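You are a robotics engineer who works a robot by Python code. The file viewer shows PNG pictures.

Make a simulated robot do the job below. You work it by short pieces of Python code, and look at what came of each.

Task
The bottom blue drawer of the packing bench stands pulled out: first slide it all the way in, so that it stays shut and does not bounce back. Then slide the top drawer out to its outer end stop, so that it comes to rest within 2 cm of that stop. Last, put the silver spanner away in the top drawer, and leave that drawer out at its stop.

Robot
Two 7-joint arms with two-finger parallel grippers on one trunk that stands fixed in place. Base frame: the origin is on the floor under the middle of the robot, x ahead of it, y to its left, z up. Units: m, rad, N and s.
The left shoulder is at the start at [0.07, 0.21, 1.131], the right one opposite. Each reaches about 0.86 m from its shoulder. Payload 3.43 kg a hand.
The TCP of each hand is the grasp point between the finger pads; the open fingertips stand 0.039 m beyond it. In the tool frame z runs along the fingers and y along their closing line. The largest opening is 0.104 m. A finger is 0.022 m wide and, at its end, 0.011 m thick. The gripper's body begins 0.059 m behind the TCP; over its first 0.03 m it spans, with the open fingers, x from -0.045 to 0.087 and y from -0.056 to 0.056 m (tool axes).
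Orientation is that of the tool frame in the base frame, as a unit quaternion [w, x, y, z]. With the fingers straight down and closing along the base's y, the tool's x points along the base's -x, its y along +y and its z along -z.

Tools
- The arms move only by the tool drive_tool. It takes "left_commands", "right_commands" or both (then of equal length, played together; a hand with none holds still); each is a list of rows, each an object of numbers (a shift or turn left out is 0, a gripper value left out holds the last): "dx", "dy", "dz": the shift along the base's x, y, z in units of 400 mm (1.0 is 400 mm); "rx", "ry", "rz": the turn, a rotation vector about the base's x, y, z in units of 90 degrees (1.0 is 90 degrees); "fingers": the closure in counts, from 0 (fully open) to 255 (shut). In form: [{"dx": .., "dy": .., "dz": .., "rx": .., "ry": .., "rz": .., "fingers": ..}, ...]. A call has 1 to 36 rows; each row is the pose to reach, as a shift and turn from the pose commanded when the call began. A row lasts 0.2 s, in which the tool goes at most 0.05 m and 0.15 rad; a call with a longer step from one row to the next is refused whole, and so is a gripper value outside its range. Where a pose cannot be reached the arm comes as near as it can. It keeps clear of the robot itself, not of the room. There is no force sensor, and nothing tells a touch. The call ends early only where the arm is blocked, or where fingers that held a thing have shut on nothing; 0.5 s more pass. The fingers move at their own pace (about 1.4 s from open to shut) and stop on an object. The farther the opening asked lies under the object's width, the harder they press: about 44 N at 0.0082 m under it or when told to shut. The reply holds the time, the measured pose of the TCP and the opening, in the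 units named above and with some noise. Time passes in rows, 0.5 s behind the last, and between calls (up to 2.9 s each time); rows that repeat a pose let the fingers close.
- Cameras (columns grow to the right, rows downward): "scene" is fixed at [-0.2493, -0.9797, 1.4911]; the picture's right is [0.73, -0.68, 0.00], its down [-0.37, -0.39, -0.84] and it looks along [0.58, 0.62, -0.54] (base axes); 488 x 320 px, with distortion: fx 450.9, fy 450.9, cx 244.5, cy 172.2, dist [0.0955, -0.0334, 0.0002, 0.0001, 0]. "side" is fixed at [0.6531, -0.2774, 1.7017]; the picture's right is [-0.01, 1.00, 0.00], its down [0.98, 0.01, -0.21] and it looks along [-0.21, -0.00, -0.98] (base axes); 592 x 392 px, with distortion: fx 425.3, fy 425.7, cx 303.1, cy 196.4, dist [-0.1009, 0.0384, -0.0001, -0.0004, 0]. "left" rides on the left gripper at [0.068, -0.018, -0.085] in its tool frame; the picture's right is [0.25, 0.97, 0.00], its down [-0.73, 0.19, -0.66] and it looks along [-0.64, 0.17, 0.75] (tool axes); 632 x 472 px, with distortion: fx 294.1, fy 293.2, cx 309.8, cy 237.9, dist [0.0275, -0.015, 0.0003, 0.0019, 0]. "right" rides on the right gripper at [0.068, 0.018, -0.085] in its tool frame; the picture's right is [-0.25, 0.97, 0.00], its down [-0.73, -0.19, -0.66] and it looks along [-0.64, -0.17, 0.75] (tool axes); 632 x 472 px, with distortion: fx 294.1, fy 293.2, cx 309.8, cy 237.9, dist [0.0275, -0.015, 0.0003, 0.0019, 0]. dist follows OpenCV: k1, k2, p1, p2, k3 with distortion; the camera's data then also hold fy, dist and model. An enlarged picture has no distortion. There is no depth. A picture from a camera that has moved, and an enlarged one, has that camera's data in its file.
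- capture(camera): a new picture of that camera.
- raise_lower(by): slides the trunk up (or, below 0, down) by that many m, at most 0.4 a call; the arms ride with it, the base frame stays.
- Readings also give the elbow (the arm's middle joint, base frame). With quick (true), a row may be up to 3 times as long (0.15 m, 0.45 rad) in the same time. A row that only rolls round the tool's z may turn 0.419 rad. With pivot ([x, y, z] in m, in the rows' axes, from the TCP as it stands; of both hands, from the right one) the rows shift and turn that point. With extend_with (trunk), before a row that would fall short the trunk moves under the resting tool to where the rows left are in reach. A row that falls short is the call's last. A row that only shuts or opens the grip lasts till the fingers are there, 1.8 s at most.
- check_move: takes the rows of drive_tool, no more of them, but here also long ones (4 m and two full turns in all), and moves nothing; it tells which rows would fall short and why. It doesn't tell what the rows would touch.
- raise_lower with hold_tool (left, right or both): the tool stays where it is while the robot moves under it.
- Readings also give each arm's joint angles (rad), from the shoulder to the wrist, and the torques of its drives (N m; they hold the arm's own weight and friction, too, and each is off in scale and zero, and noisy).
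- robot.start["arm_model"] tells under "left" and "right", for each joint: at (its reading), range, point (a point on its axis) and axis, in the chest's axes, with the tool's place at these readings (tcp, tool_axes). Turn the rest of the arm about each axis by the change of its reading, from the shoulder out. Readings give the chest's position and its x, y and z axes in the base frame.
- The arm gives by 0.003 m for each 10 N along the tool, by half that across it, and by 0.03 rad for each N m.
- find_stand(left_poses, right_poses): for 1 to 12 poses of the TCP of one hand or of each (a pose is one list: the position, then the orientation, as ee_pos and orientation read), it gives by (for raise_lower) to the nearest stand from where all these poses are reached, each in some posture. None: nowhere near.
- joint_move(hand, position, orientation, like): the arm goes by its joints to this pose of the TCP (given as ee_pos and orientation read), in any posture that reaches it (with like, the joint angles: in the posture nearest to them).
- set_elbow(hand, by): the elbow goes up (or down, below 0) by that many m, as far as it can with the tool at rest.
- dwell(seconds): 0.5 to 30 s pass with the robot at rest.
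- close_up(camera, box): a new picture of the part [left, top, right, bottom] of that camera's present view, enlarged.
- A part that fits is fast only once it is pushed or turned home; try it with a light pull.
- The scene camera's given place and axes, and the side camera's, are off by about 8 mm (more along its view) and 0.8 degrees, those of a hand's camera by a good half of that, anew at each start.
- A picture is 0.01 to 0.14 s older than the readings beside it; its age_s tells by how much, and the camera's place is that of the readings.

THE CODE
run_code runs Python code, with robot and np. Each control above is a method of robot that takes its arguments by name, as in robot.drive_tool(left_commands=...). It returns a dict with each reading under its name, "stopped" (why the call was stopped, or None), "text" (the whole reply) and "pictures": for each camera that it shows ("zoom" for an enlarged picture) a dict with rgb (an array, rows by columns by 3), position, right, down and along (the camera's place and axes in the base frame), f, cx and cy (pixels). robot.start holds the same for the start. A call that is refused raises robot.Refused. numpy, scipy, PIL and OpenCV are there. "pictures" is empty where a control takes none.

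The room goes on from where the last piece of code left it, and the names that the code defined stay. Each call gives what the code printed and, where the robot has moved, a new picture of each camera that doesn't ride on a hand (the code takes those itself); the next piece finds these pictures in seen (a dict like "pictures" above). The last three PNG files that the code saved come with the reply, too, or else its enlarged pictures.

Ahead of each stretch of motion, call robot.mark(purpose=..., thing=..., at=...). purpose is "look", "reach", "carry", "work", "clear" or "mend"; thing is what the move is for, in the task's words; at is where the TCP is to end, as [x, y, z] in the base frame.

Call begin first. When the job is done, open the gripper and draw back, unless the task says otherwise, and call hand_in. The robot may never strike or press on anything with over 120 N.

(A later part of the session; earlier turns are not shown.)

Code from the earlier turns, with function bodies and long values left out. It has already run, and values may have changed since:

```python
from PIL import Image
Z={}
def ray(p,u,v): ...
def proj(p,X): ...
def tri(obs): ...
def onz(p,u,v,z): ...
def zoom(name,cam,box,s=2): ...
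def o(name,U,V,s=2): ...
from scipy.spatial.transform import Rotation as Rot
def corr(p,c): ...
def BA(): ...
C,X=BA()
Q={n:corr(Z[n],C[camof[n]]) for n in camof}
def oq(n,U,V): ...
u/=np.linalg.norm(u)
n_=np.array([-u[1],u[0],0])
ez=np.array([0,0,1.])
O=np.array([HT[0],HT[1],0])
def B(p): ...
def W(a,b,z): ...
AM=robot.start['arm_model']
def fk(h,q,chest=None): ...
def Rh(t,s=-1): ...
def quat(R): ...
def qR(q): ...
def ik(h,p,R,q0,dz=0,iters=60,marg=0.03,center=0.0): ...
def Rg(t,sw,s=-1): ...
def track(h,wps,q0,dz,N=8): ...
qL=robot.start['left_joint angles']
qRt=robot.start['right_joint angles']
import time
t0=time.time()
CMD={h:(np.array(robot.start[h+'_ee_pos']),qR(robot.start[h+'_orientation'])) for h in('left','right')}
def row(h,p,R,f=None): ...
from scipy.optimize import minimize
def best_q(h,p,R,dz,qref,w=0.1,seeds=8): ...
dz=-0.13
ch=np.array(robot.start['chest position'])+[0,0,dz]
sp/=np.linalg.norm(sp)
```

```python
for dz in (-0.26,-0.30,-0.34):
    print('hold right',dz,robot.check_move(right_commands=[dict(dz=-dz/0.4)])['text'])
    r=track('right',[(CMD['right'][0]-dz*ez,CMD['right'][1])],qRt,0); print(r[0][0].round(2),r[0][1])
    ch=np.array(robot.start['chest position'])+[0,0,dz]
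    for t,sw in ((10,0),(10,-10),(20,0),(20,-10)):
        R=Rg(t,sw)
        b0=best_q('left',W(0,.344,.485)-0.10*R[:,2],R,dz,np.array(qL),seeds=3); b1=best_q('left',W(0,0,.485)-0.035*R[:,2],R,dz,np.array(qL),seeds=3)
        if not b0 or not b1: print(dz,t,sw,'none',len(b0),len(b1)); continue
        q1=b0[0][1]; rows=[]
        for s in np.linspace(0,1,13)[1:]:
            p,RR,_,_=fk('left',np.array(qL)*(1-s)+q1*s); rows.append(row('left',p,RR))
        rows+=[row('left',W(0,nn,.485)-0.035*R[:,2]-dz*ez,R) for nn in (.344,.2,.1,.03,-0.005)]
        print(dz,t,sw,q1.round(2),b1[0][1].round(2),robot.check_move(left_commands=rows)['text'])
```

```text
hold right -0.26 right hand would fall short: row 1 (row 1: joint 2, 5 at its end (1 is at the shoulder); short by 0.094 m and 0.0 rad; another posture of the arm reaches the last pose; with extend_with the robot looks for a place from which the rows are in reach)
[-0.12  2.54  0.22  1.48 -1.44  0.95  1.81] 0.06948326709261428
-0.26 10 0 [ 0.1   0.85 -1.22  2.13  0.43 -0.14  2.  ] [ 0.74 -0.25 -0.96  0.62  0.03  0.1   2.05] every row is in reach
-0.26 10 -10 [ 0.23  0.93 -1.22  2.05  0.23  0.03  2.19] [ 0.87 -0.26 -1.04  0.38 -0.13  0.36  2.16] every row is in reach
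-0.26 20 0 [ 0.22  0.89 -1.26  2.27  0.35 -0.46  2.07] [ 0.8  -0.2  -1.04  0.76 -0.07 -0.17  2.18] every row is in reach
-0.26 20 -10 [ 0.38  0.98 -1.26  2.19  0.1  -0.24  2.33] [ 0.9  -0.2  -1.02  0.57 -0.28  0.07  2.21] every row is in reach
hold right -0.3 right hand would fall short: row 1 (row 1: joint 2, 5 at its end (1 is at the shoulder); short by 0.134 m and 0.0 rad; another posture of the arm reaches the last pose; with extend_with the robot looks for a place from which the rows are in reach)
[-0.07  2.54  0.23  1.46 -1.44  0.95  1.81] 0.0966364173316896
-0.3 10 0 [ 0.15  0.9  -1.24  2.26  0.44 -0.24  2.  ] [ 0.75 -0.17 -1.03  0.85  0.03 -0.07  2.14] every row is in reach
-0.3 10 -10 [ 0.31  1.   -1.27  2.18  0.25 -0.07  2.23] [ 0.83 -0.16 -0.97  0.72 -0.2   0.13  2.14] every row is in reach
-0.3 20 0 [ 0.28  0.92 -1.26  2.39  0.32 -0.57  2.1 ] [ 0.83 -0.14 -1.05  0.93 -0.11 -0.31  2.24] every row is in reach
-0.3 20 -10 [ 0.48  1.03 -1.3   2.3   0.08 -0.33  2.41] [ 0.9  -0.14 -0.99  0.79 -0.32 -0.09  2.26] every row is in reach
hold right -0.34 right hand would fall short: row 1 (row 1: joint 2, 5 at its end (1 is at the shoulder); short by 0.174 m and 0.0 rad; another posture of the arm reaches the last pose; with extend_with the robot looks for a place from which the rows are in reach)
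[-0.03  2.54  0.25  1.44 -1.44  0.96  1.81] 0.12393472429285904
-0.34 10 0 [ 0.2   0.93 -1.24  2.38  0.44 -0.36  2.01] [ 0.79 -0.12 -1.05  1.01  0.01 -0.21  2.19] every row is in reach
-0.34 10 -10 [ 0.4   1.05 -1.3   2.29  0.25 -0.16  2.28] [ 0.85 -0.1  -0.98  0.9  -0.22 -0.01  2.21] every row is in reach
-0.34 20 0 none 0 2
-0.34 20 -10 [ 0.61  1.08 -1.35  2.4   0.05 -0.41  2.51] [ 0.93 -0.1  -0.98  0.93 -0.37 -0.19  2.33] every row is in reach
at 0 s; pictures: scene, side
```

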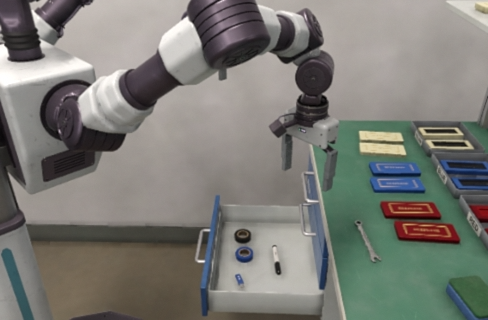

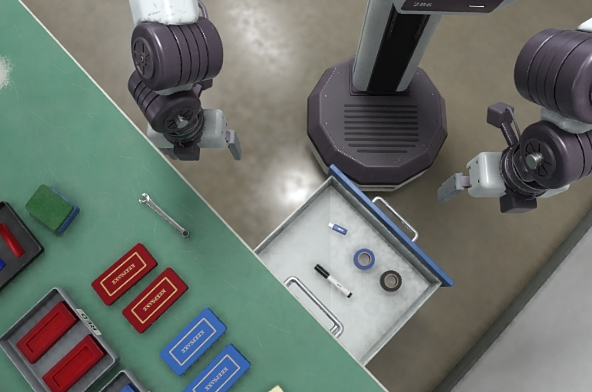

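```python
def Rd(x): x=np.array(x,float); x/=np.linalg.norm(x); return np.stack([x,np.cross(-ez,x),-ez],1)
for dz in (0,-0.06,-0.12):
  for a,b in ((-0.1,0.12),(-0.12,0.2),(0,0.12),(0,0.2)):
    R=Rd(-sp); up=-dz*ez
    rows=[row('right',CMD['right'][0]+0.08*n_,CMD['right'][1])]+[row('right',p+up,R) for p in (np.array([0.51,-0.574,0.95]),np.array([0.51,-0.574,0.87]),np.array([0.51,-0.574,0.93]),W(a,b,.92),W(a,b,.72))]
    print(dz,a,b,robot.check_move(right_commands=rows)['text'])
dz=-0.29; ch=np.array(robot.start['chest position'])+[0,0,dz]
RB=Rg(12,0)
q1=best_q('left',W(0,.344,.485)-0.10*RB[:,2],RB,dz,np.array(qL),seeds=3)[0][1]
for s in np.linspace(0,1,11):
    p,RR,pts,_=fk('left',np.array(qL)*(1-s)+q1*s); print(round(s,1),p.round(3),B(p),np.degrees(Rot.from_matrix(RR@CMD['left'][1].T).as_rotvec()).round(0),B(pts[3]))
# wall on the far side
print('wall',[B(onz(*oq('side',*a),0.0)) for a in [(865,783),(1183,420)]])
```

```text
0 -0.1 0.12 right hand would fall short: row 6 (row 6: joint 1, 2 at its end (1 is at the shoulder); short by 0.187 m and 0.0 rad; another posture of the arm reaches the last pose; with extend_with the robot looks for a place from which the rows are in reach)
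0 -0.12 0.2 right hand would fall short: row 6 (row 6: joint 1, 2 at its end (1 is at the shoulder); short by 0.164 m and 0.0 rad; another posture of the arm reaches the last pose; with extend_with the robot looks for a place from which the rows are in reach)
0 0 0.12 right hand would fall short: row 5, 6 (row 5: joint 1, 2 at its end (1 is at the shoulder); short by 0.13 m and 0.0 rad; another posture of the arm reaches the last pose; with extend_with the robot looks for a place from which the rows are in reach)
0 0 0.2 right hand would fall short: row 5, 6 (row 5: joint 1, 2 at its end (1 is at the shoulder); short by 0.129 m and 0.0 rad; another posture of the arm reaches the last pose; with extend_with the robot looks for a place from which the rows are in reach)
-0.06 -0.1 0.12 right hand would fall short: row 6 (row 6: joint 1, 2 at its end (1 is at the shoulder); short by 0.131 m and 0.0 rad; another posture of the arm reaches the last pose; with extend_with the robot looks for a place from which the rows are in reach)
-0.06 -0.12 0.2 right hand would fall short: row 6 (row 6: joint 1, 2 at its end (1 is at the shoulder); short by 0.1 m and 0.0 rad; another posture of the arm reaches the last pose; with extend_with the robot looks for a place from which the rows are in reach)
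-0.06 0 0.12 right hand would fall short: row 5, 6 (row 5: joint 2, 5 at its end (1 is at the shoulder); short by 0.14 m and 0.0 rad; another posture of the arm reaches the last pose; with extend_with the robot looks for a place from which the rows are in reach)
-0.06 0 0.2 right hand would fall short: row 5, 6 (row 5: joint 2, 5 at its end (1 is at the shoulder); short by 0.131 m and 0.0 rad; the last pose is in reach with the trunk moved by 0.05 m; with extend_with the robot looks for a place from which the rows are in reach)
-0.12 -0.1 0.12 right hand would fall short: row 5, 6 (row 5: joint 2, 5 at its end (1 is at the shoulder); short by 0.033 m and 0.0 rad; another posture of the arm reaches the last pose; with extend_with the robot looks for a place from which the rows are in reach)
-0.12 -0.12 0.2 right hand would fall short: row 6 (row 6: joint 1, 2 at its end (1 is at the shoulder); short by 0.045 m and 0.0 rad; another posture of the arm reaches the last pose; with extend_with the robot looks for a place from which the rows are in reach)
-0.12 0 0.12 right hand would fall short: row 5, 6 (row 5: joint 2, 5 at its end (1 is at the shoulder); short by 0.19 m and 0.0 rad; another posture of the arm reaches the last pose; with extend_with the robot looks for a place from which the rows are in reach)
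-0.12 0 0.2 right hand would fall short: row 5, 6 (row 5: joint 2, 5 at its end (1 is at the shoulder); short by 0.166 m and 0.0 rad; the last pose is in reach with the trunk moved by 0.1 m; with extend_with the robot looks for a place from which the rows are in reach)
0.0 [ 0.51  -0.008  1.115] [0.0435 0.2943 1.115 ] [-0. -0.  0.] [0.0433 0.5362 1.3594]
0.1 [ 0.514 -0.03   1.03 ] [0.0315 0.2764 1.0296] [ -9.   5. -13.] [0.0976 0.5282 1.3   ]
0.2 [ 0.499 -0.057  0.957] [0.0012 0.2679 0.9568] [-22.   8. -23.] [0.1409 0.5317 1.2314]
0.3 [ 0.472 -0.085  0.903] [-0.0374  0.2671  0.9033] [-36.   8. -28.] [0.1715 0.5479 1.1582]
0.4 [ 0.444 -0.107  0.87 ] [-0.0733  0.2717  0.8701] [-51.   6. -28.] [0.1889 0.577  1.0857]
0.5 [ 0.421 -0.118  0.853] [-0.0972  0.2802  0.8529] [-64.   1. -24.] [0.1935 0.618  1.0188]
0.6 [ 0.407 -0.113  0.844] [-0.1036  0.2934  0.8445] [-74.  -5. -15.] [0.187  0.6689 0.9623]
0.7 [ 0.401 -0.091  0.838] [-0.0923  0.3135  0.8376] [-80. -12.  -4.] [0.1716 0.727  0.9196]
0.8 [ 0.397 -0.052  0.828] [-0.0672  0.3437  0.8275] [-82. -19.  10.] [0.1505 0.7887 0.8932]
0.9 [0.39  0.002 0.813] [-0.0342  0.3864  0.8129] [-80. -25.  24.] [0.127  0.8502 0.8838]
1.0 [0.375 0.065 0.796] [0.     0.4418 0.7958] [-74. -31.  38.] [0.1044 0.9079 0.8908]
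wall [array([0.5855, 0.0761, 0.    ]), array([0.5924, 1.09  , 0.    ])]
at 0 s; pictures: scene, side
```

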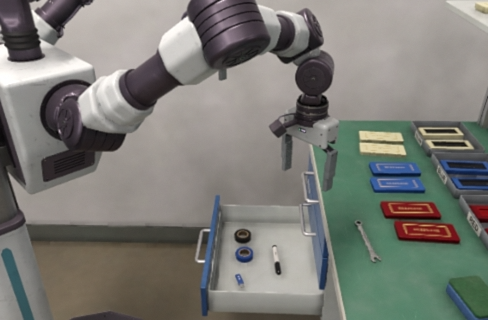

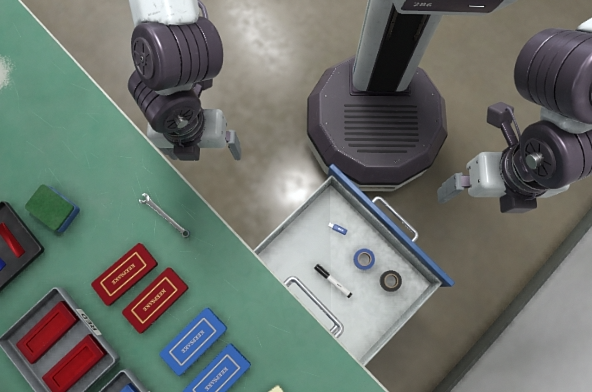

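```python
qn=np.array([1.6,0.9,-1.9,1.5,-1.1,0.4,1.6])
for dz in (0,-0.05,-0.10):
    ch=np.array(robot.start['chest position'])+[0,0,dz]; R=Rd(-sp)
    for nm,p in (('park',W(-0.40,0.14,1.0+dz)),('above',np.array([0.51,-0.574,0.93])),('sp',np.array([0.51,-0.574,0.875])),('over',W(-0.1,0.1,.89)),('put',W(-0.08,0.14,0.73)),('put2',W(0.05,0.17,0.73))):
        for c,q in best_q('right',p,R,dz,qn,seeds=1): print(dz,nm,round(c,2),q.round(2),B(fk('right',q,ch)[2][3]))
qp=best_q('right',W(-0.40,0.14,0.99),Rd(-sp),0,qn,seeds=1)[0][1]
for s in np.linspace(0,1,9):
    p,RR,pts,_=fk('right',np.array(qRt)*(1-s)+qp*s); print(round(s,2),B(p),RR[:,2].round(2),B(pts[3]))
```

```text
0 above 1.88 [ 2.03  0.87 -2.46  0.88 -1.35  0.56  0.58] [-0.432   0.1194  1.2189]
0 sp 1.51 [ 1.88  0.91 -2.31  0.88 -1.3   0.46  0.6 ] [-0.4381  0.1125  1.1827]
0 over 1.14 [ 1.95  0.56 -2.15  1.58 -1.19  0.31  1.63] [-0.3186  0.1345  1.2306]
0 put 0.86 [ 1.52  0.49 -2.    1.46 -1.12  0.01  1.62] [-0.2829  0.1325  1.1027]
0 put2 1.18 [ 1.49  0.07 -2.04  0.89 -1.14  0.22  1.53] [-0.1586  0.2158  1.0869]
-0.05 sp 1.84 [ 2.02  0.87 -2.45  0.88 -1.35  0.55  0.58] [-0.4329  0.1186  1.1656]
-0.05 over 1.26 [ 2.07  0.54 -2.2   1.59 -1.21  0.42  1.63] [-0.3227  0.1469  1.2175]
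-0.05 put 0.94 [ 1.66  0.5  -2.05  1.56 -1.14  0.08  1.69] [-0.287   0.1301  1.0957]
-0.05 put2 1.2 [ 1.61  0.1  -2.07  1.02 -1.16  0.29  1.62] [-0.1647  0.2061  1.0798]
-0.1 sp 2.27 [ 2.12  0.8  -2.57  0.81 -1.41  0.66  0.51] [-0.4185  0.1259  1.1431]
-0.1 over 1.42 [ 2.19  0.51 -2.25  1.56 -1.23  0.54  1.6 ] [-0.3252  0.1637  1.2025]
-0.1 put 1.03 [ 1.79  0.51 -2.09  1.62 -1.16  0.17  1.74] [-0.2922  0.1327  1.0874]
-0.1 put2 1.25 [ 1.73  0.11 -2.11  1.11 -1.16  0.37  1.67] [-0.1699  0.2044  1.0718]
Traceback (most recent call last):
  File "code16", line 7, in <module>
    qp=best_q('right',W(-0.40,0.14,0.99),Rd(-sp),0,qn,seeds=1)[0][1]
       ~~~~~~~~~~~~~~~~~~~~~~~~~~~~~~~~~~~~~~~~~~~~~~~~~~~~~~~^^^
IndexError: list index out of range
at 0 s; pictures: none, as the robot has not moved
```

```python
from scipy.interpolate import CubicSpline, PchipInterpolator
def ease(N,a=0.3):
    t=(np.arange(2000)+.5)/2000; v=np.minimum(1,np.minimum(t,1-t)/a); v=np.sin(v*np.pi/2)**1.3
    s=np.r_[0,np.cumsum(v)]; s/=s[-1]; return np.interp(np.arange(1,N+1)/N,np.linspace(0,1,2001),s)
def resample(fn,N,a=0.3):
    ss=np.linspace(0,1,201); P=[fn(s) for s in ss]
    L=np.r_[0,np.cumsum([np.hypot(np.linalg.norm(P[i+1][0]-P[i][0])/0.05,Rot.from_matrix(P[i+1][1]@P[i][1].T).magnitude()/0.15)+1e-9 for i in range(200)])]
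    return [fn(s) for s in np.interp(ease(N,a)*L[-1],L,ss)]
def slerp(R0,R1,s): return Rot.from_rotvec(Rot.from_matrix(R1@R0.T).as_rotvec()*s).as_matrix()@R0
def steps(h,P):
    P=[CMD[h]]+P
    return max(np.linalg.norm(P[i+1][0]-P[i][0]) for i in range(len(P)-1)),max(Rot.from_matrix(P[i+1][1]@P[i][1].T).magnitude() for i in range(len(P)-1))
DZ=-0.29; RB=Rg(12,0); BARB=W(0,.344,.485)
pre=BARB-0.105*RB[:,2]-DZ*ez
q1=best_q('left',pre,RB,0,np.array(qL),seeds=3)[0][1]
p0,R0=CMD['left']; pf0,Rf0=fk('left',qL)[:2]
def mk(bp,br):
    def fn(s):
        p,RR,_,_=fk('left',np.array(qL)*(1-s)+q1*s); p=p+(p0-pf0)*(1-s)
        return (p0+(pre-p0)*s)*(1-bp)+bp*p, slerp(slerp(R0,RB,s),RR,br)
    return fn
for bp,br in ((0.3,0.4),(0.4,0.7),(0.5,1),(1,1)):
    PL=resample(mk(bp,br),22)
    rows=[row('left',*a) for a in PL]+[row('left',W(0,nn,.485)-0.035*RB[:,2]-DZ*ez,RB) for nn in (.344,.2,.1,.03,-0.005)]
    print(bp,br,steps('left',PL),robot.check_move(left_commands=rows)['text'])
```

```text
0.3 0.4 (np.float64(0.025208208376077956), 0.11519869072121562) every row is in reach
0.4 0.7 (np.float64(0.026847927369915016), 0.13824599753264372) every row is in reach
0.5 1 (np.float64(0.028857255501355265), 0.1658267838906314) every row is in reach
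1 1 (np.float64(0.03933151305190425), 0.18137604164452734) every row is in reach
at 0 s; pictures: scene, side
```

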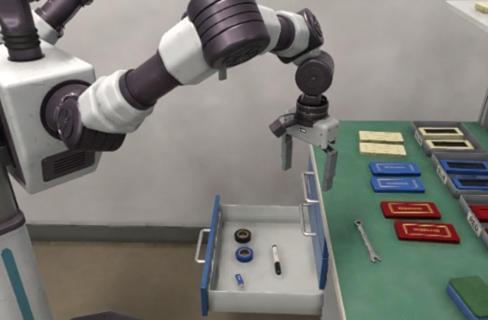

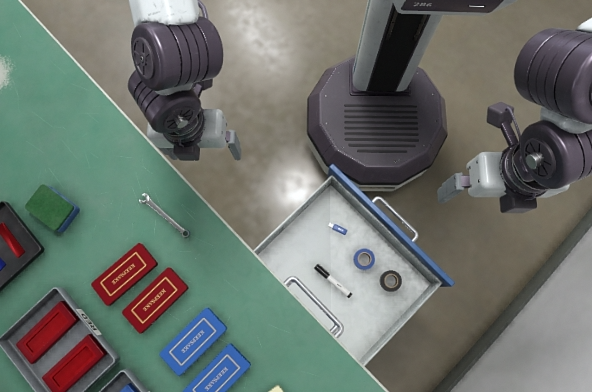

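```python
def line(h,p1,R1,N,a=0.3):
    p0,R0=CMD[h]; return [(p0+(np.array(p1)-p0)*s,slerp(R0,R1,s)) for s in ease(N,a)]
def show(r,hs=('left','right')):
    print('t',r['time_s'],'stopped',r['stopped'],'chest',r['chest position'])
    for h in hs:
        p=np.array(r[h+'_ee_pos']); R=qR(r[h+'_orientation'])
        print(h,'B',B(p),'err mm',((B(p)-B(CMD[h][0]))*1000).round(1),'rot',np.degrees(Rot.from_matrix(R@CMD[h][1].T).as_rotvec()).round(2),'w',r[h+'_gripper_width'],'\n q',r[h+'_joint angles'],'tau',r[h+'_joint torques'],'elb',B(r[h+'_elbow']))
def go(L=None,R=None,fL=None,fR=None,**kw):
    global last
    args={}
    for h,P,f in (('left',L,fL),('right',R,fR)):
        if P is None: continue
        fs=f if isinstance(f,list) else [f]*len(P)
        args[h+'_commands']=[row(h,a[0],a[1],ff) for a,ff in zip(P,fs)]
    last=robot.drive_tool(**args,**kw)
    for h,P in (('left',L),('right',R)):
        if P is not None: CMD[h]=P[-1]
    show(last,[h for h,P in (('left',L),('right',R)) if P is not None])
    if last['stopped']: print(last['text'])
    return last
PL=resample(mk(0.3,0.4),20); PR=line('right',CMD['right'][0]+0.08*n_,CMD['right'][1],20)
robot.mark(purpose='reach',thing='bottom blue drawer',at=[float(v) for v in pre+DZ*ez])
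r=go(PL,PR,fL=150); print(r['text'])
```

```text
t 5.0 stopped None chest [0.002, -0.001, 1.1304]
left B [0.0007 0.4485 0.7986] err mm [0.7 1.8 1.8] rot [ 0.38  0.02 -0.08] w 0.0428 
 q [-0.243, 0.712, -0.607, 2.285, -0.038, -0.276, 1.972] tau [3.89, 7.12, 2.51, 6.89, 1.14, 1.28, 0.03] elb [0.011  0.9452 0.8507]
right B [-0.3386  0.1247  1.0142] err mm [-1.3  2.1  1.7] rot [0.11 0.   0.  ] w 0.1039 
 q [-0.211, 2.227, 0.258, 2.175, -1.166, 0.511, 2.438] tau [9.39, 11.11, 5.9, -4.03, -0.03, -0.02, 0.06] elb [-0.5528  0.2182  1.344 ]
time_s: 5.0
left_ee_pos: [0.3706, 0.0701, 0.7986]
left_orientation: [0.242, -0.297, 0.72, -0.579]
left_gripper_width: 0.0428
left_joint angles: [-0.243, 0.712, -0.607, 2.285, -0.038, -0.276, 1.972]
left_joint torques: [3.89, 7.12, 2.51, 6.89, 1.14, 1.28, 0.03]
left_elbow: [0.0259, 0.4279, 0.8507]
right_ee_pos: [0.3607, -0.3988, 1.0142]
right_orientation: [0.0, 0.0, 1.0, 0.0]
right_gripper_width: 0.1039
right_joint angles: [-0.211, 2.227, 0.258, 2.175, -1.166, 0.511, 2.438]
right_joint torques: [9.39, 11.11, 5.9, -4.03, -0.03, -0.02, 0.06]
right_elbow: [0.1433, -0.4846, 1.344]
left joints allow a turn about the tool's z of: [4.887, -1.047]
right joints allow a turn about the tool's z of: [0.524, -5.411]
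trunk travel left (down, up): [-0.626, 0.314]
chest position: [0.002, -0.001, 1.1304]
chest axes: [[1.0, 0.0, -0.0016], [0.0, 1.0, 0.0007], [0.0016, -0.0007, 1.0]]
at 5 s; pictures: scene, side
```

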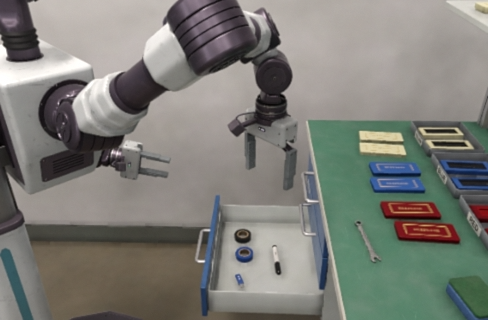

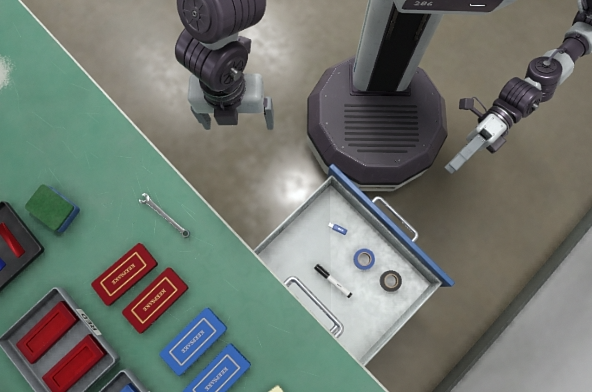

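```python
def zq(name,cam,box,s=2):
    p=zoom(name,cam,box,s); Q[name]=corr(p,C[cam]); return Q[name]
def cap(name,cam,s=2):
    p=robot.capture(camera=cam)['pictures'][cam]; Z[name]=p; Q[name]=corr(p,C[cam])
    im=Image.fromarray(p['rgb']); im.resize((im.width*s,im.height*s),Image.LANCZOS).save(name+'.png'); return Q[name]
def pq(name,Xw): return (proj(Q[name],Xw)*2+.5).round(0)
zq('o','side',[430,95,540,185]); zq('p','scene',[105,130,185,190]); cap('q','left')
pL=np.array(last['left_ee_pos']); RL=qR(last['left_orientation'])
for e in (0.039,0.049,0.059):
    for nm in 'opq': print(e,nm,pq(nm,[pL+RL@[sx*.0103,sy*.0214,e] for sy in(1,-1) for sx in (1,-1)]).tolist())
```

```text
o (393, 592, 3) 1788.6 -489.3 440.8
p (321, 488, 3) 2419.9 774.5 225.7
0.039 o [[203.0, 660.0], [261.0, 713.0], [232.0, 640.0], [291.0, 695.0]]
0.039 p [[754.0, 488.0], [767.0, 450.0], [774.0, 362.0], [786.0, 326.0]]
0.039 q [[711.0, 351.0], [681.0, 422.0], [524.0, 304.0], [510.0, 383.0]]
0.049 o [[177.0, 687.0], [234.0, 739.0], [204.0, 668.0], [264.0, 723.0]]
0.049 p [[789.0, 495.0], [801.0, 457.0], [809.0, 369.0], [821.0, 333.0]]
0.049 q [[706.0, 330.0], [678.0, 399.0], [529.0, 285.0], [516.0, 362.0]]
0.059 o [[150.0, 713.0], [207.0, 766.0], [176.0, 696.0], [236.0, 751.0]]
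0.059 p [[823.0, 502.0], [835.0, 464.0], [844.0, 377.0], [856.0, 340.0]]
0.059 q [[702.0, 311.0], [676.0, 379.0], [534.0, 268.0], [521.0, 343.0]]
at 5 s; pictures: o.png, p.png, q.png
```

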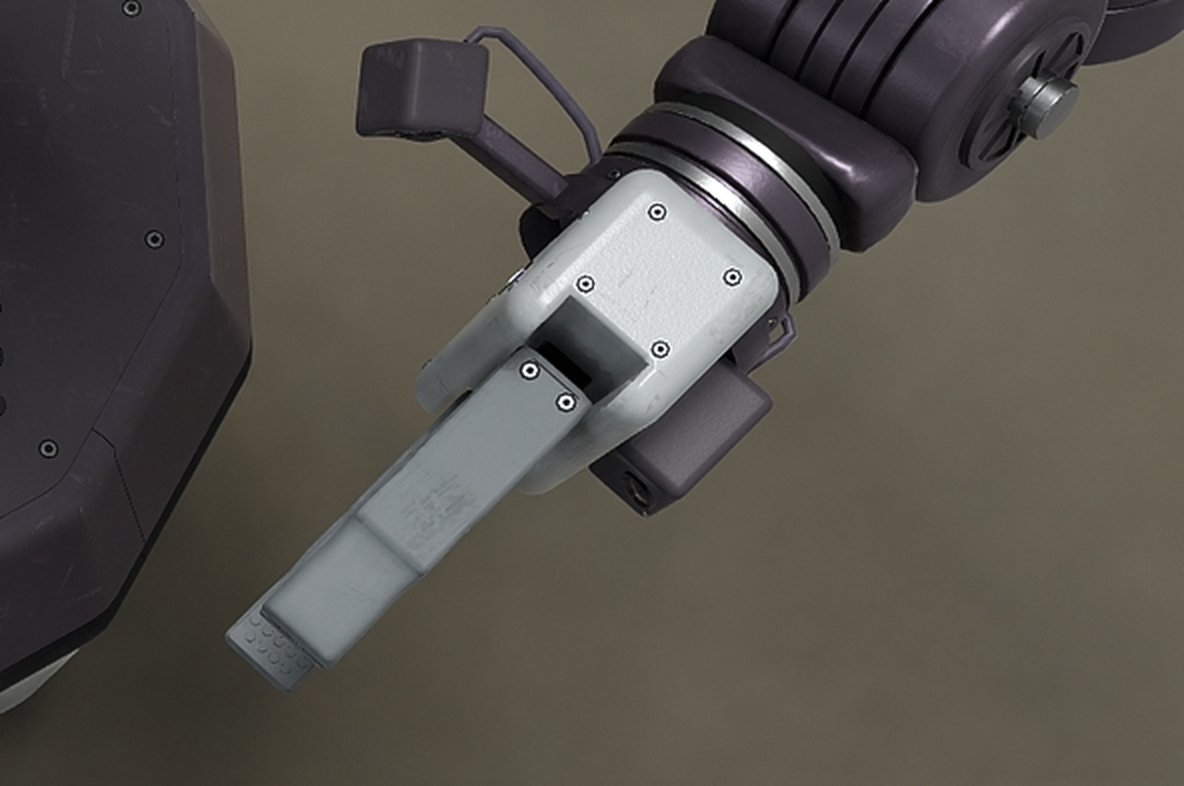

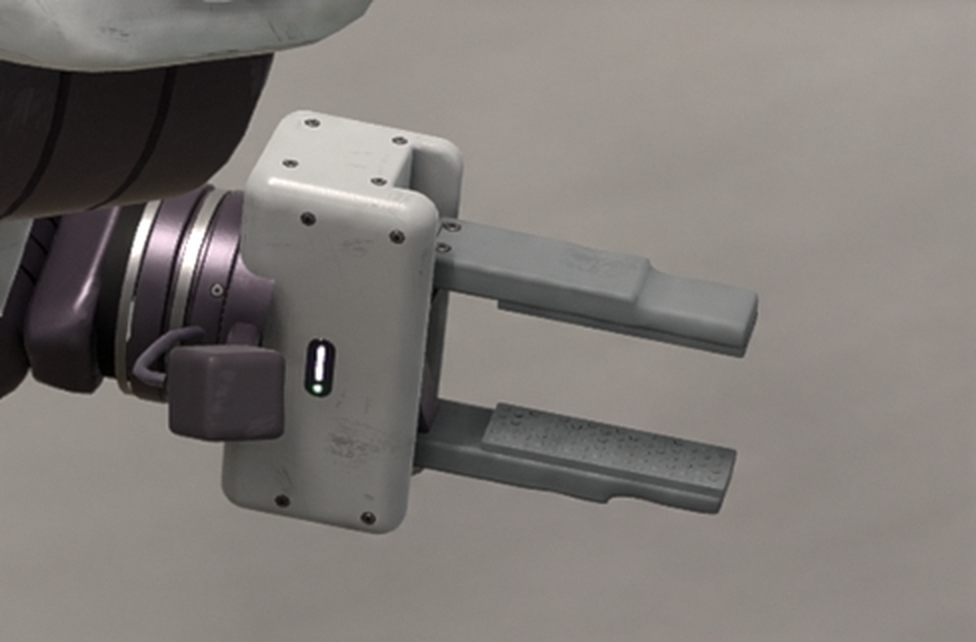

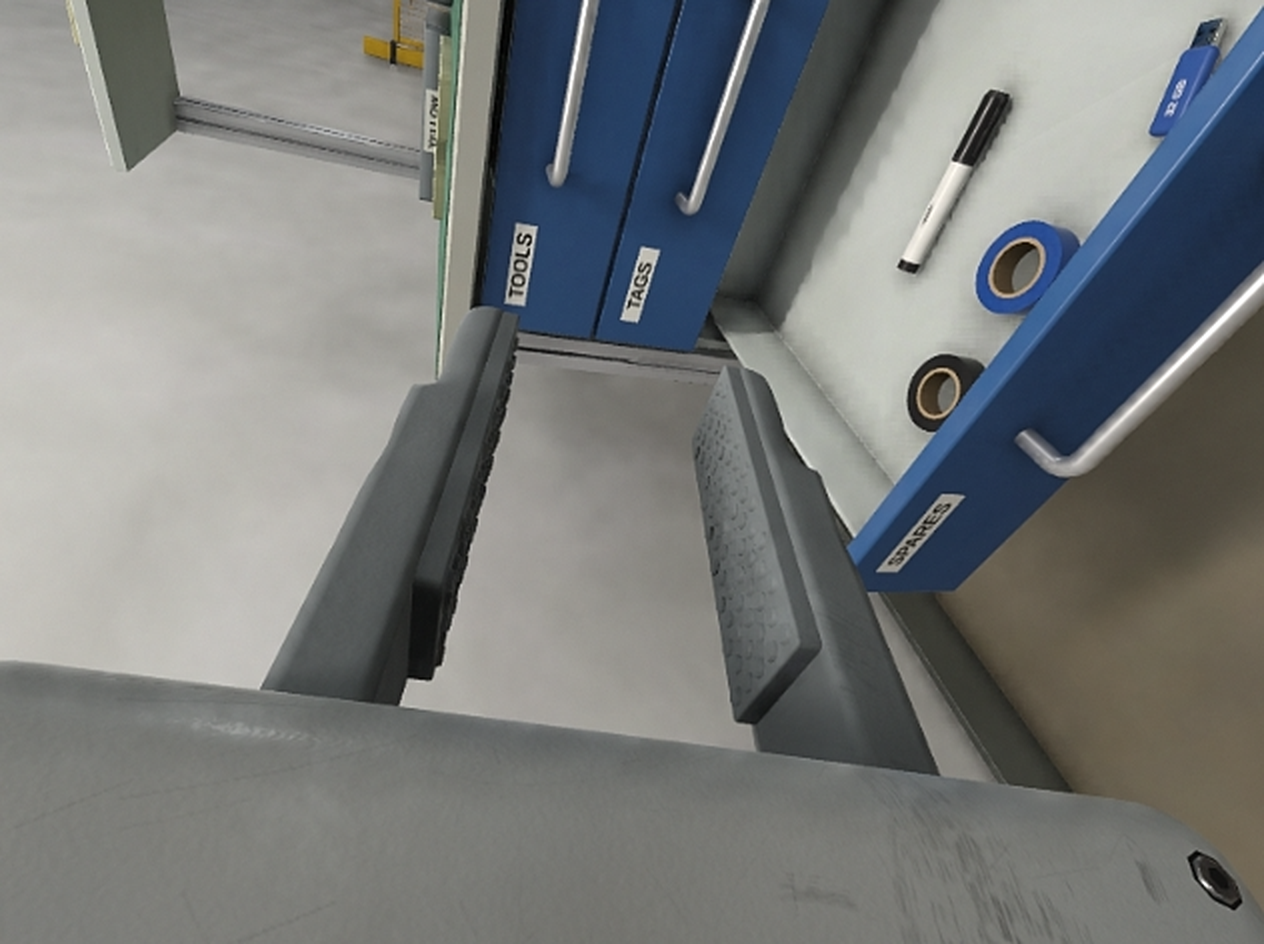

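```python
def trunk(by,**kw):
    global last
    z0=last['chest position'][2]; last=robot.raise_lower(by=by,**kw); d=last['chest position'][2]-z0
    for h in CMD:
        if kw.get('hold_tool') not in (h,'both'): CMD[h]=(CMD[h][0]+d*ez,CMD[h][1])
    show(last)
robot.mark(purpose='reach',thing='bottom blue drawer',at=[float(v) for v in pre+DZ*ez])
trunk(DZ)
cap('r','left'); zq('s','scene',[140,190,260,310]); zq('t','side',[340,130,470,290])
for nm in 'rst': print(nm,pq(nm,[W(a,.344,.485) for a in (-.06,0,.06)]).tolist())
```

```text
t 9.1 stopped None chest [0.001, -0.0014, 0.8411]
left B [0.     0.4489 0.5081] err mm [0.  2.2 0.6] rot [ 0.38  0.02 -0.08] w 0.0428 
 q [-0.237, 0.717, -0.614, 2.283, -0.033, -0.276, 1.974] tau [4.11, 6.25, 2.16, 6.74, 1.09, 1.37, -0.02] elb [0.0107 0.9444 0.5644]
right B [-0.3386  0.1245  0.7247] err mm [-1.3  1.9  1.5] rot [0.11 0.   0.  ] w 0.1039 
 q [-0.215, 2.227, 0.262, 2.175, -1.168, 0.511, 2.44] tau [8.55, 11.1, 5.44, -3.63, 0.02, -0.05, 0.03] elb [-0.5479  0.2137  1.0526]
s (321, 488, 3) 1216.9 363.2 -47.8
t (393, 592, 3) 1024.5 46.2 162.5
r [[675.0, 27.0], [615.0, 257.0], [576.0, 407.0]]
s [[467.0, 365.0], [479.0, 300.0], [490.0, 239.0]]
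t [[479.0, 346.0], [551.0, 415.0], [625.0, 486.0]]
at 9 s; pictures: scene, side, r.png, s.png, t.png
```

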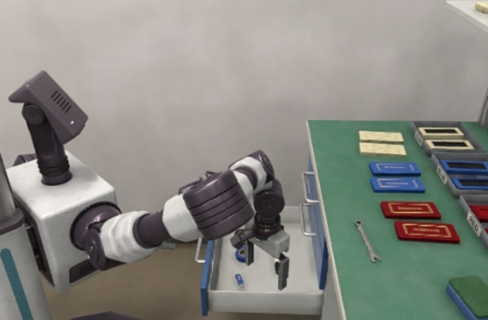

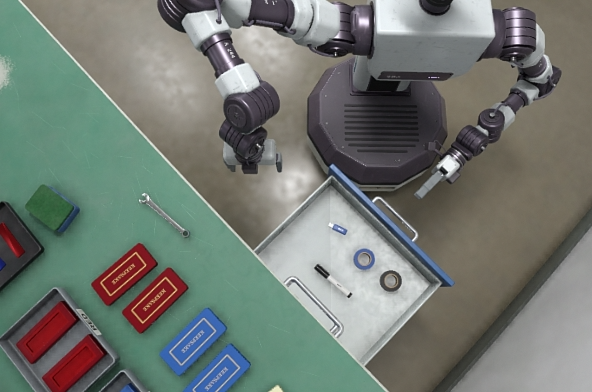

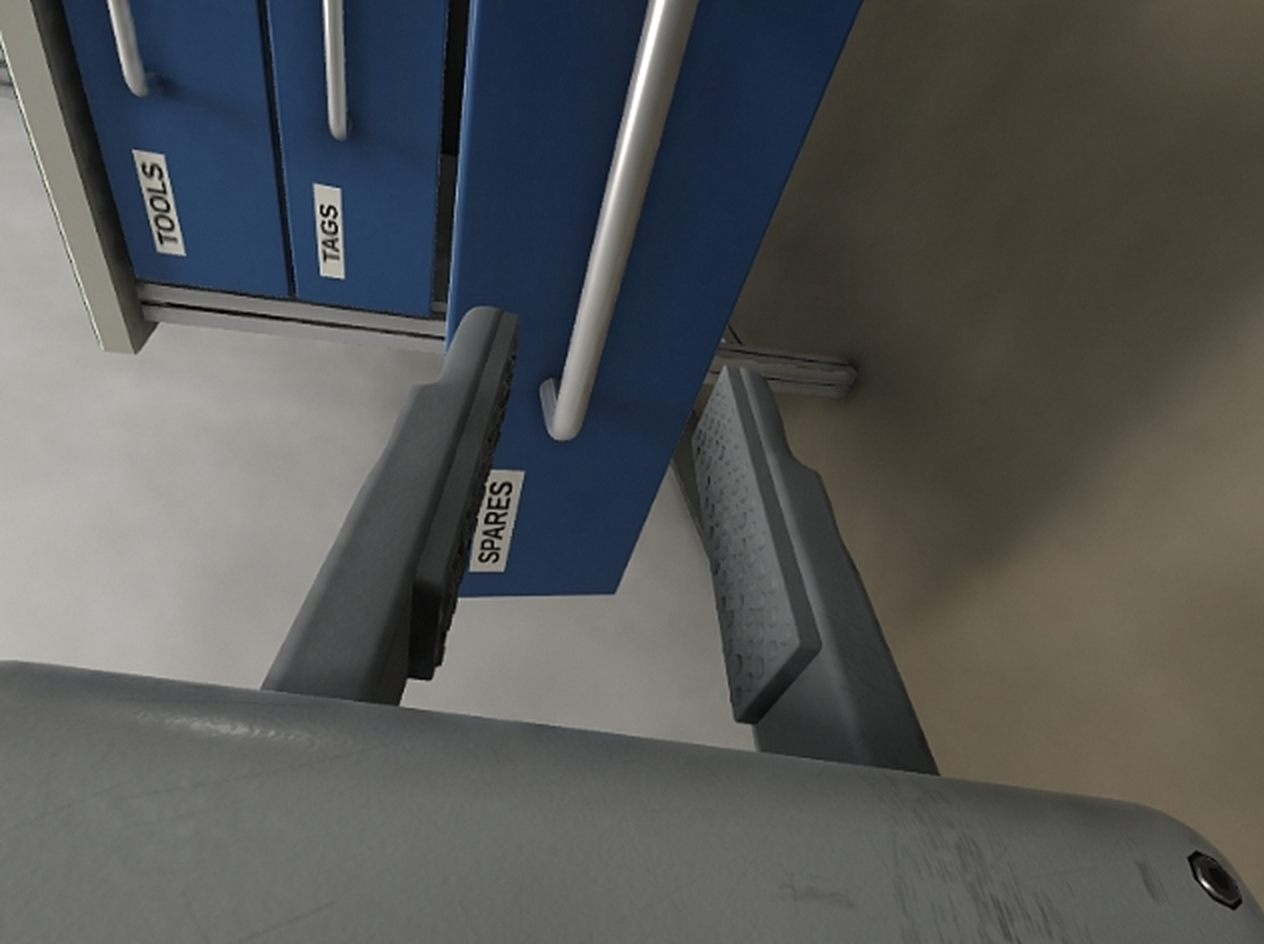

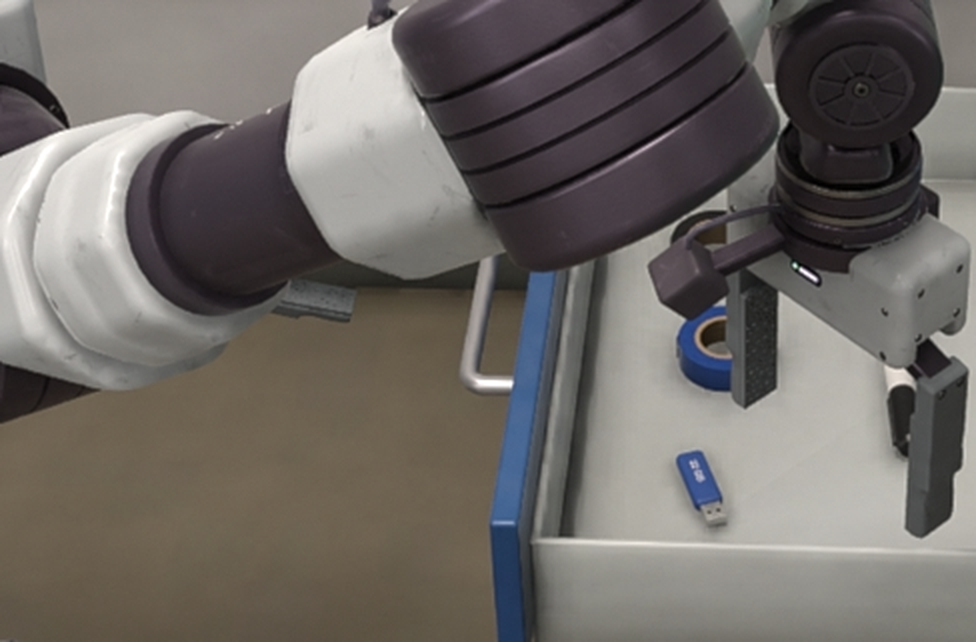

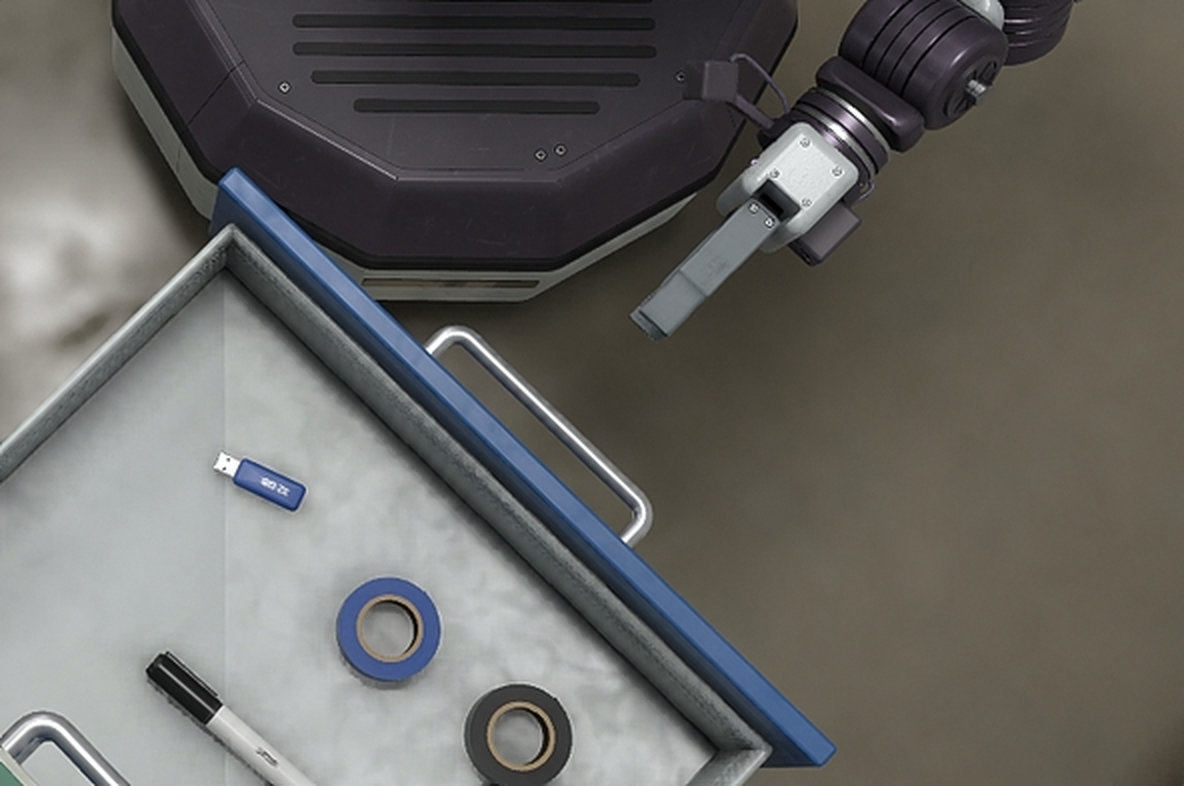

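```python
def barfit(obs):
    A=[];b=[]
    for a in obs:
        o_,d=ray(*oq(*a)); oo=np.array([(o_-O)@n_,o_[2]]); dd=np.array([d@n_,d[2]]); dd/=np.linalg.norm(dd); nn=np.array([-dd[1],dd[0]]); A.append(nn); b.append(nn@oo)
    x=np.linalg.lstsq(np.array(A),np.array(b),rcond=None)[0]; return x.round(4),((np.array(A)@x-b)*1000).round(1)
bb=barfit([('r',667,27),('r',610,257),('r',571,407),('q',1230,318),('q',1130,420),('t',551,415)]); print('bottom',bb)
print('top',barfit([('r',125,30),('q',584,40),('q',566,140),('d',604,348),('f',290,425)]))
print('mid',barfit([('r',335,50),('q',748,40),('q',711,150),('f',440,373)]))
BARB=W(0,.3440,.4862)
def off(h): return np.array(last[h+'_ee_pos'])-CMD[h][0]
def roff(h): return qR(last[h+'_orientation'])@CMD[h][1].T
tgt=BARB-0.011*RB[:,2]
P=line('left',tgt-off('left'),RB,6,a=0.45)
chk=robot.check_move(left_commands=[row('left',*a) for a in P]+[row('left',P[-1][0]-d*n_,RB) for d in (.1,.2,.3,.35)])['text']; print(chk)
assert abs(bb[0][0]-.344)<.004 and abs(bb[0][1]-.4862)<.003 and 'every row' in chk
robot.mark(purpose='reach',thing='handle of the bottom blue drawer',at=[float(v) for v in tgt])
go(P+[P[-1]],fL=[150]*5+[175,255])
cap('u','left'); zq('v','side',[350,160,470,260])
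```

```text
bottom (array([0.3434, 0.4867]), array([ 0. , -0.3,  0. ,  0.8, -0.4, -0.2]))
top (array([0.0024, 0.7314]), array([-1.5,  0.3,  0.1, -2. ,  1.8]))
mid (array([0.0001, 0.6082]), array([-0.7,  0.3,  0.7, -0.5]))
every row is in reach
t 11.6 stopped None chest [0.0009, -0.0017, 0.8412]
left B [-0.0002  0.3541  0.4915] err mm [-0.2  1.5  3.6] rot [-0.09 -0.1   0.02] w 0.0119 
 q [-0.014, 0.48, -0.689, 2.065, -0.105, -0.344, 1.948] tau [5.98, 4.19, 1.36, 4.38, 0.44, 0.17, 0.03] elb [0.0043 0.8505 0.5171]
v (393, 592, 3) 1641.4 -122.5 142.7
at 12 s; pictures: scene, side, u.png, v.png
```

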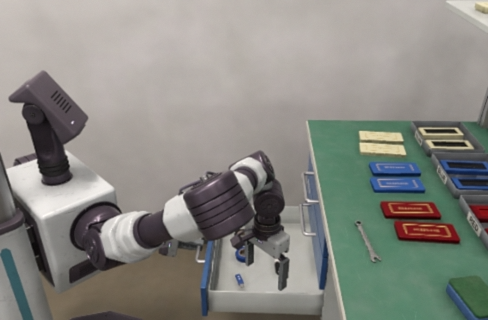

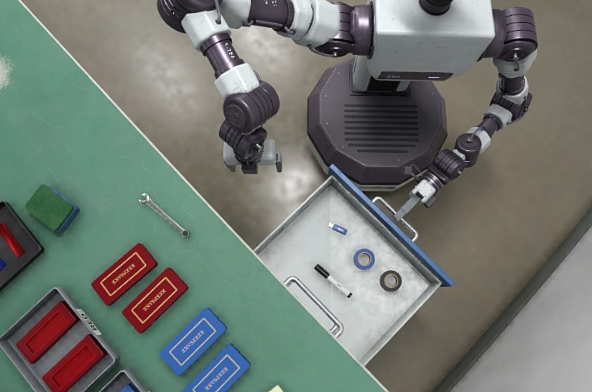

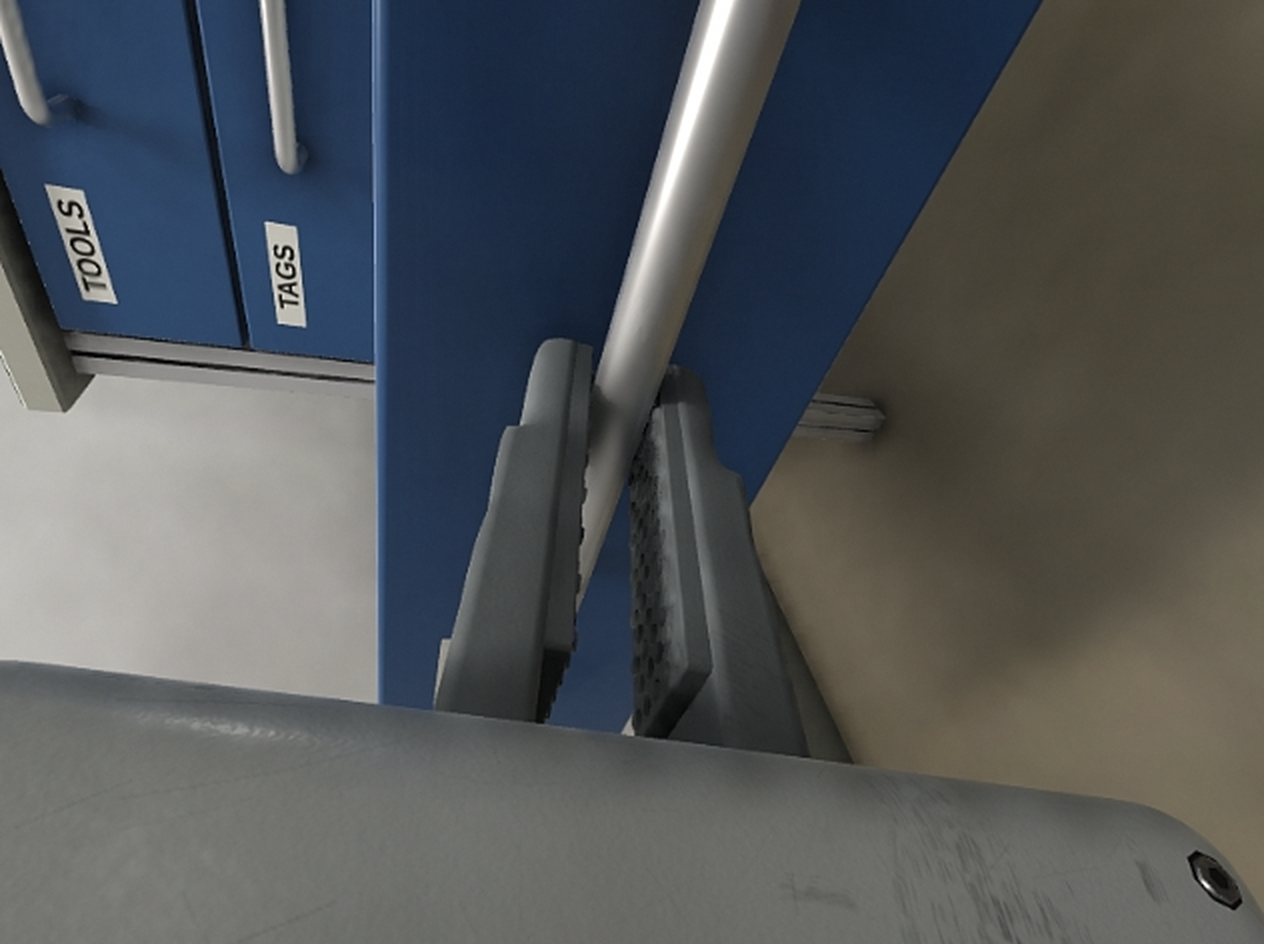

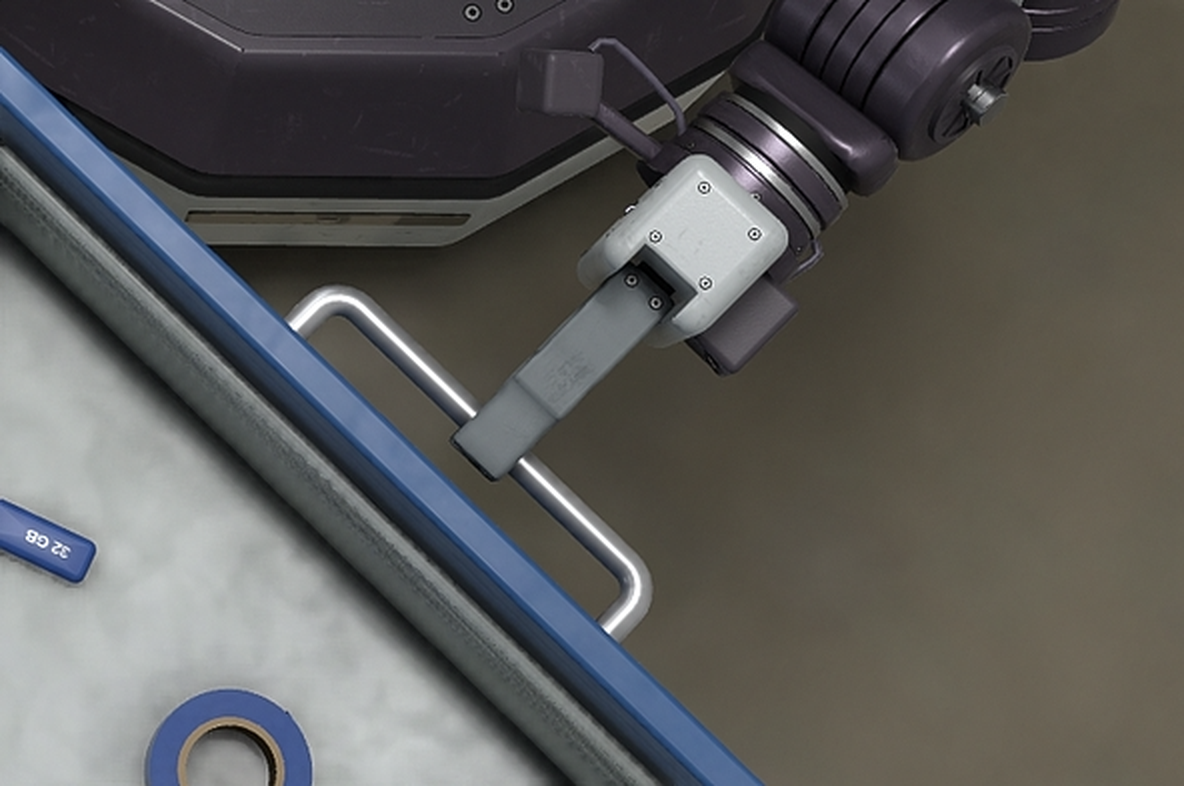

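```python
st=np.array([4,12,21,28,31,32,32,32,31,29,25,21,16,11,7.5,5,3.5,2,1.0]); s=np.cumsum(st)/st.sum(); print(st.sum())
p0=CMD['left'][0].copy(); d=-0.344*n_-0.002*u
P=[(p0+d*k+ez*(0.002*min(1,k*8)+0.0012*k),RB) for k in s]
robot.mark(purpose='work',thing='bottom blue drawer',at=[float(v) for v in P[-1][0]])
go(P)
cap('w','left'); zq('x','scene',[270,160,390,320]); cap('y','right')
```

```text
344.0
t 15.7 stopped None chest [0.0024, -0.0024, 0.8414]
left B [-0.0007  0.0139  0.4901] err mm [ 1.3  5.3 -1. ] rot [-0.01  0.12 -0.12] w 0.0119 
 q [0.785, -0.274, -0.895, 0.653, -0.042, -0.009, 2.019] tau [24.77, -9.84, 1.93, 8.32, 1.86, 1.89, 0.03] elb [-0.021   0.4979  0.6161]
x (321, 488, 3) 913.0 72.4 24.6
at 16 s; pictures: scene, side, w.png, x.png, y.png
```

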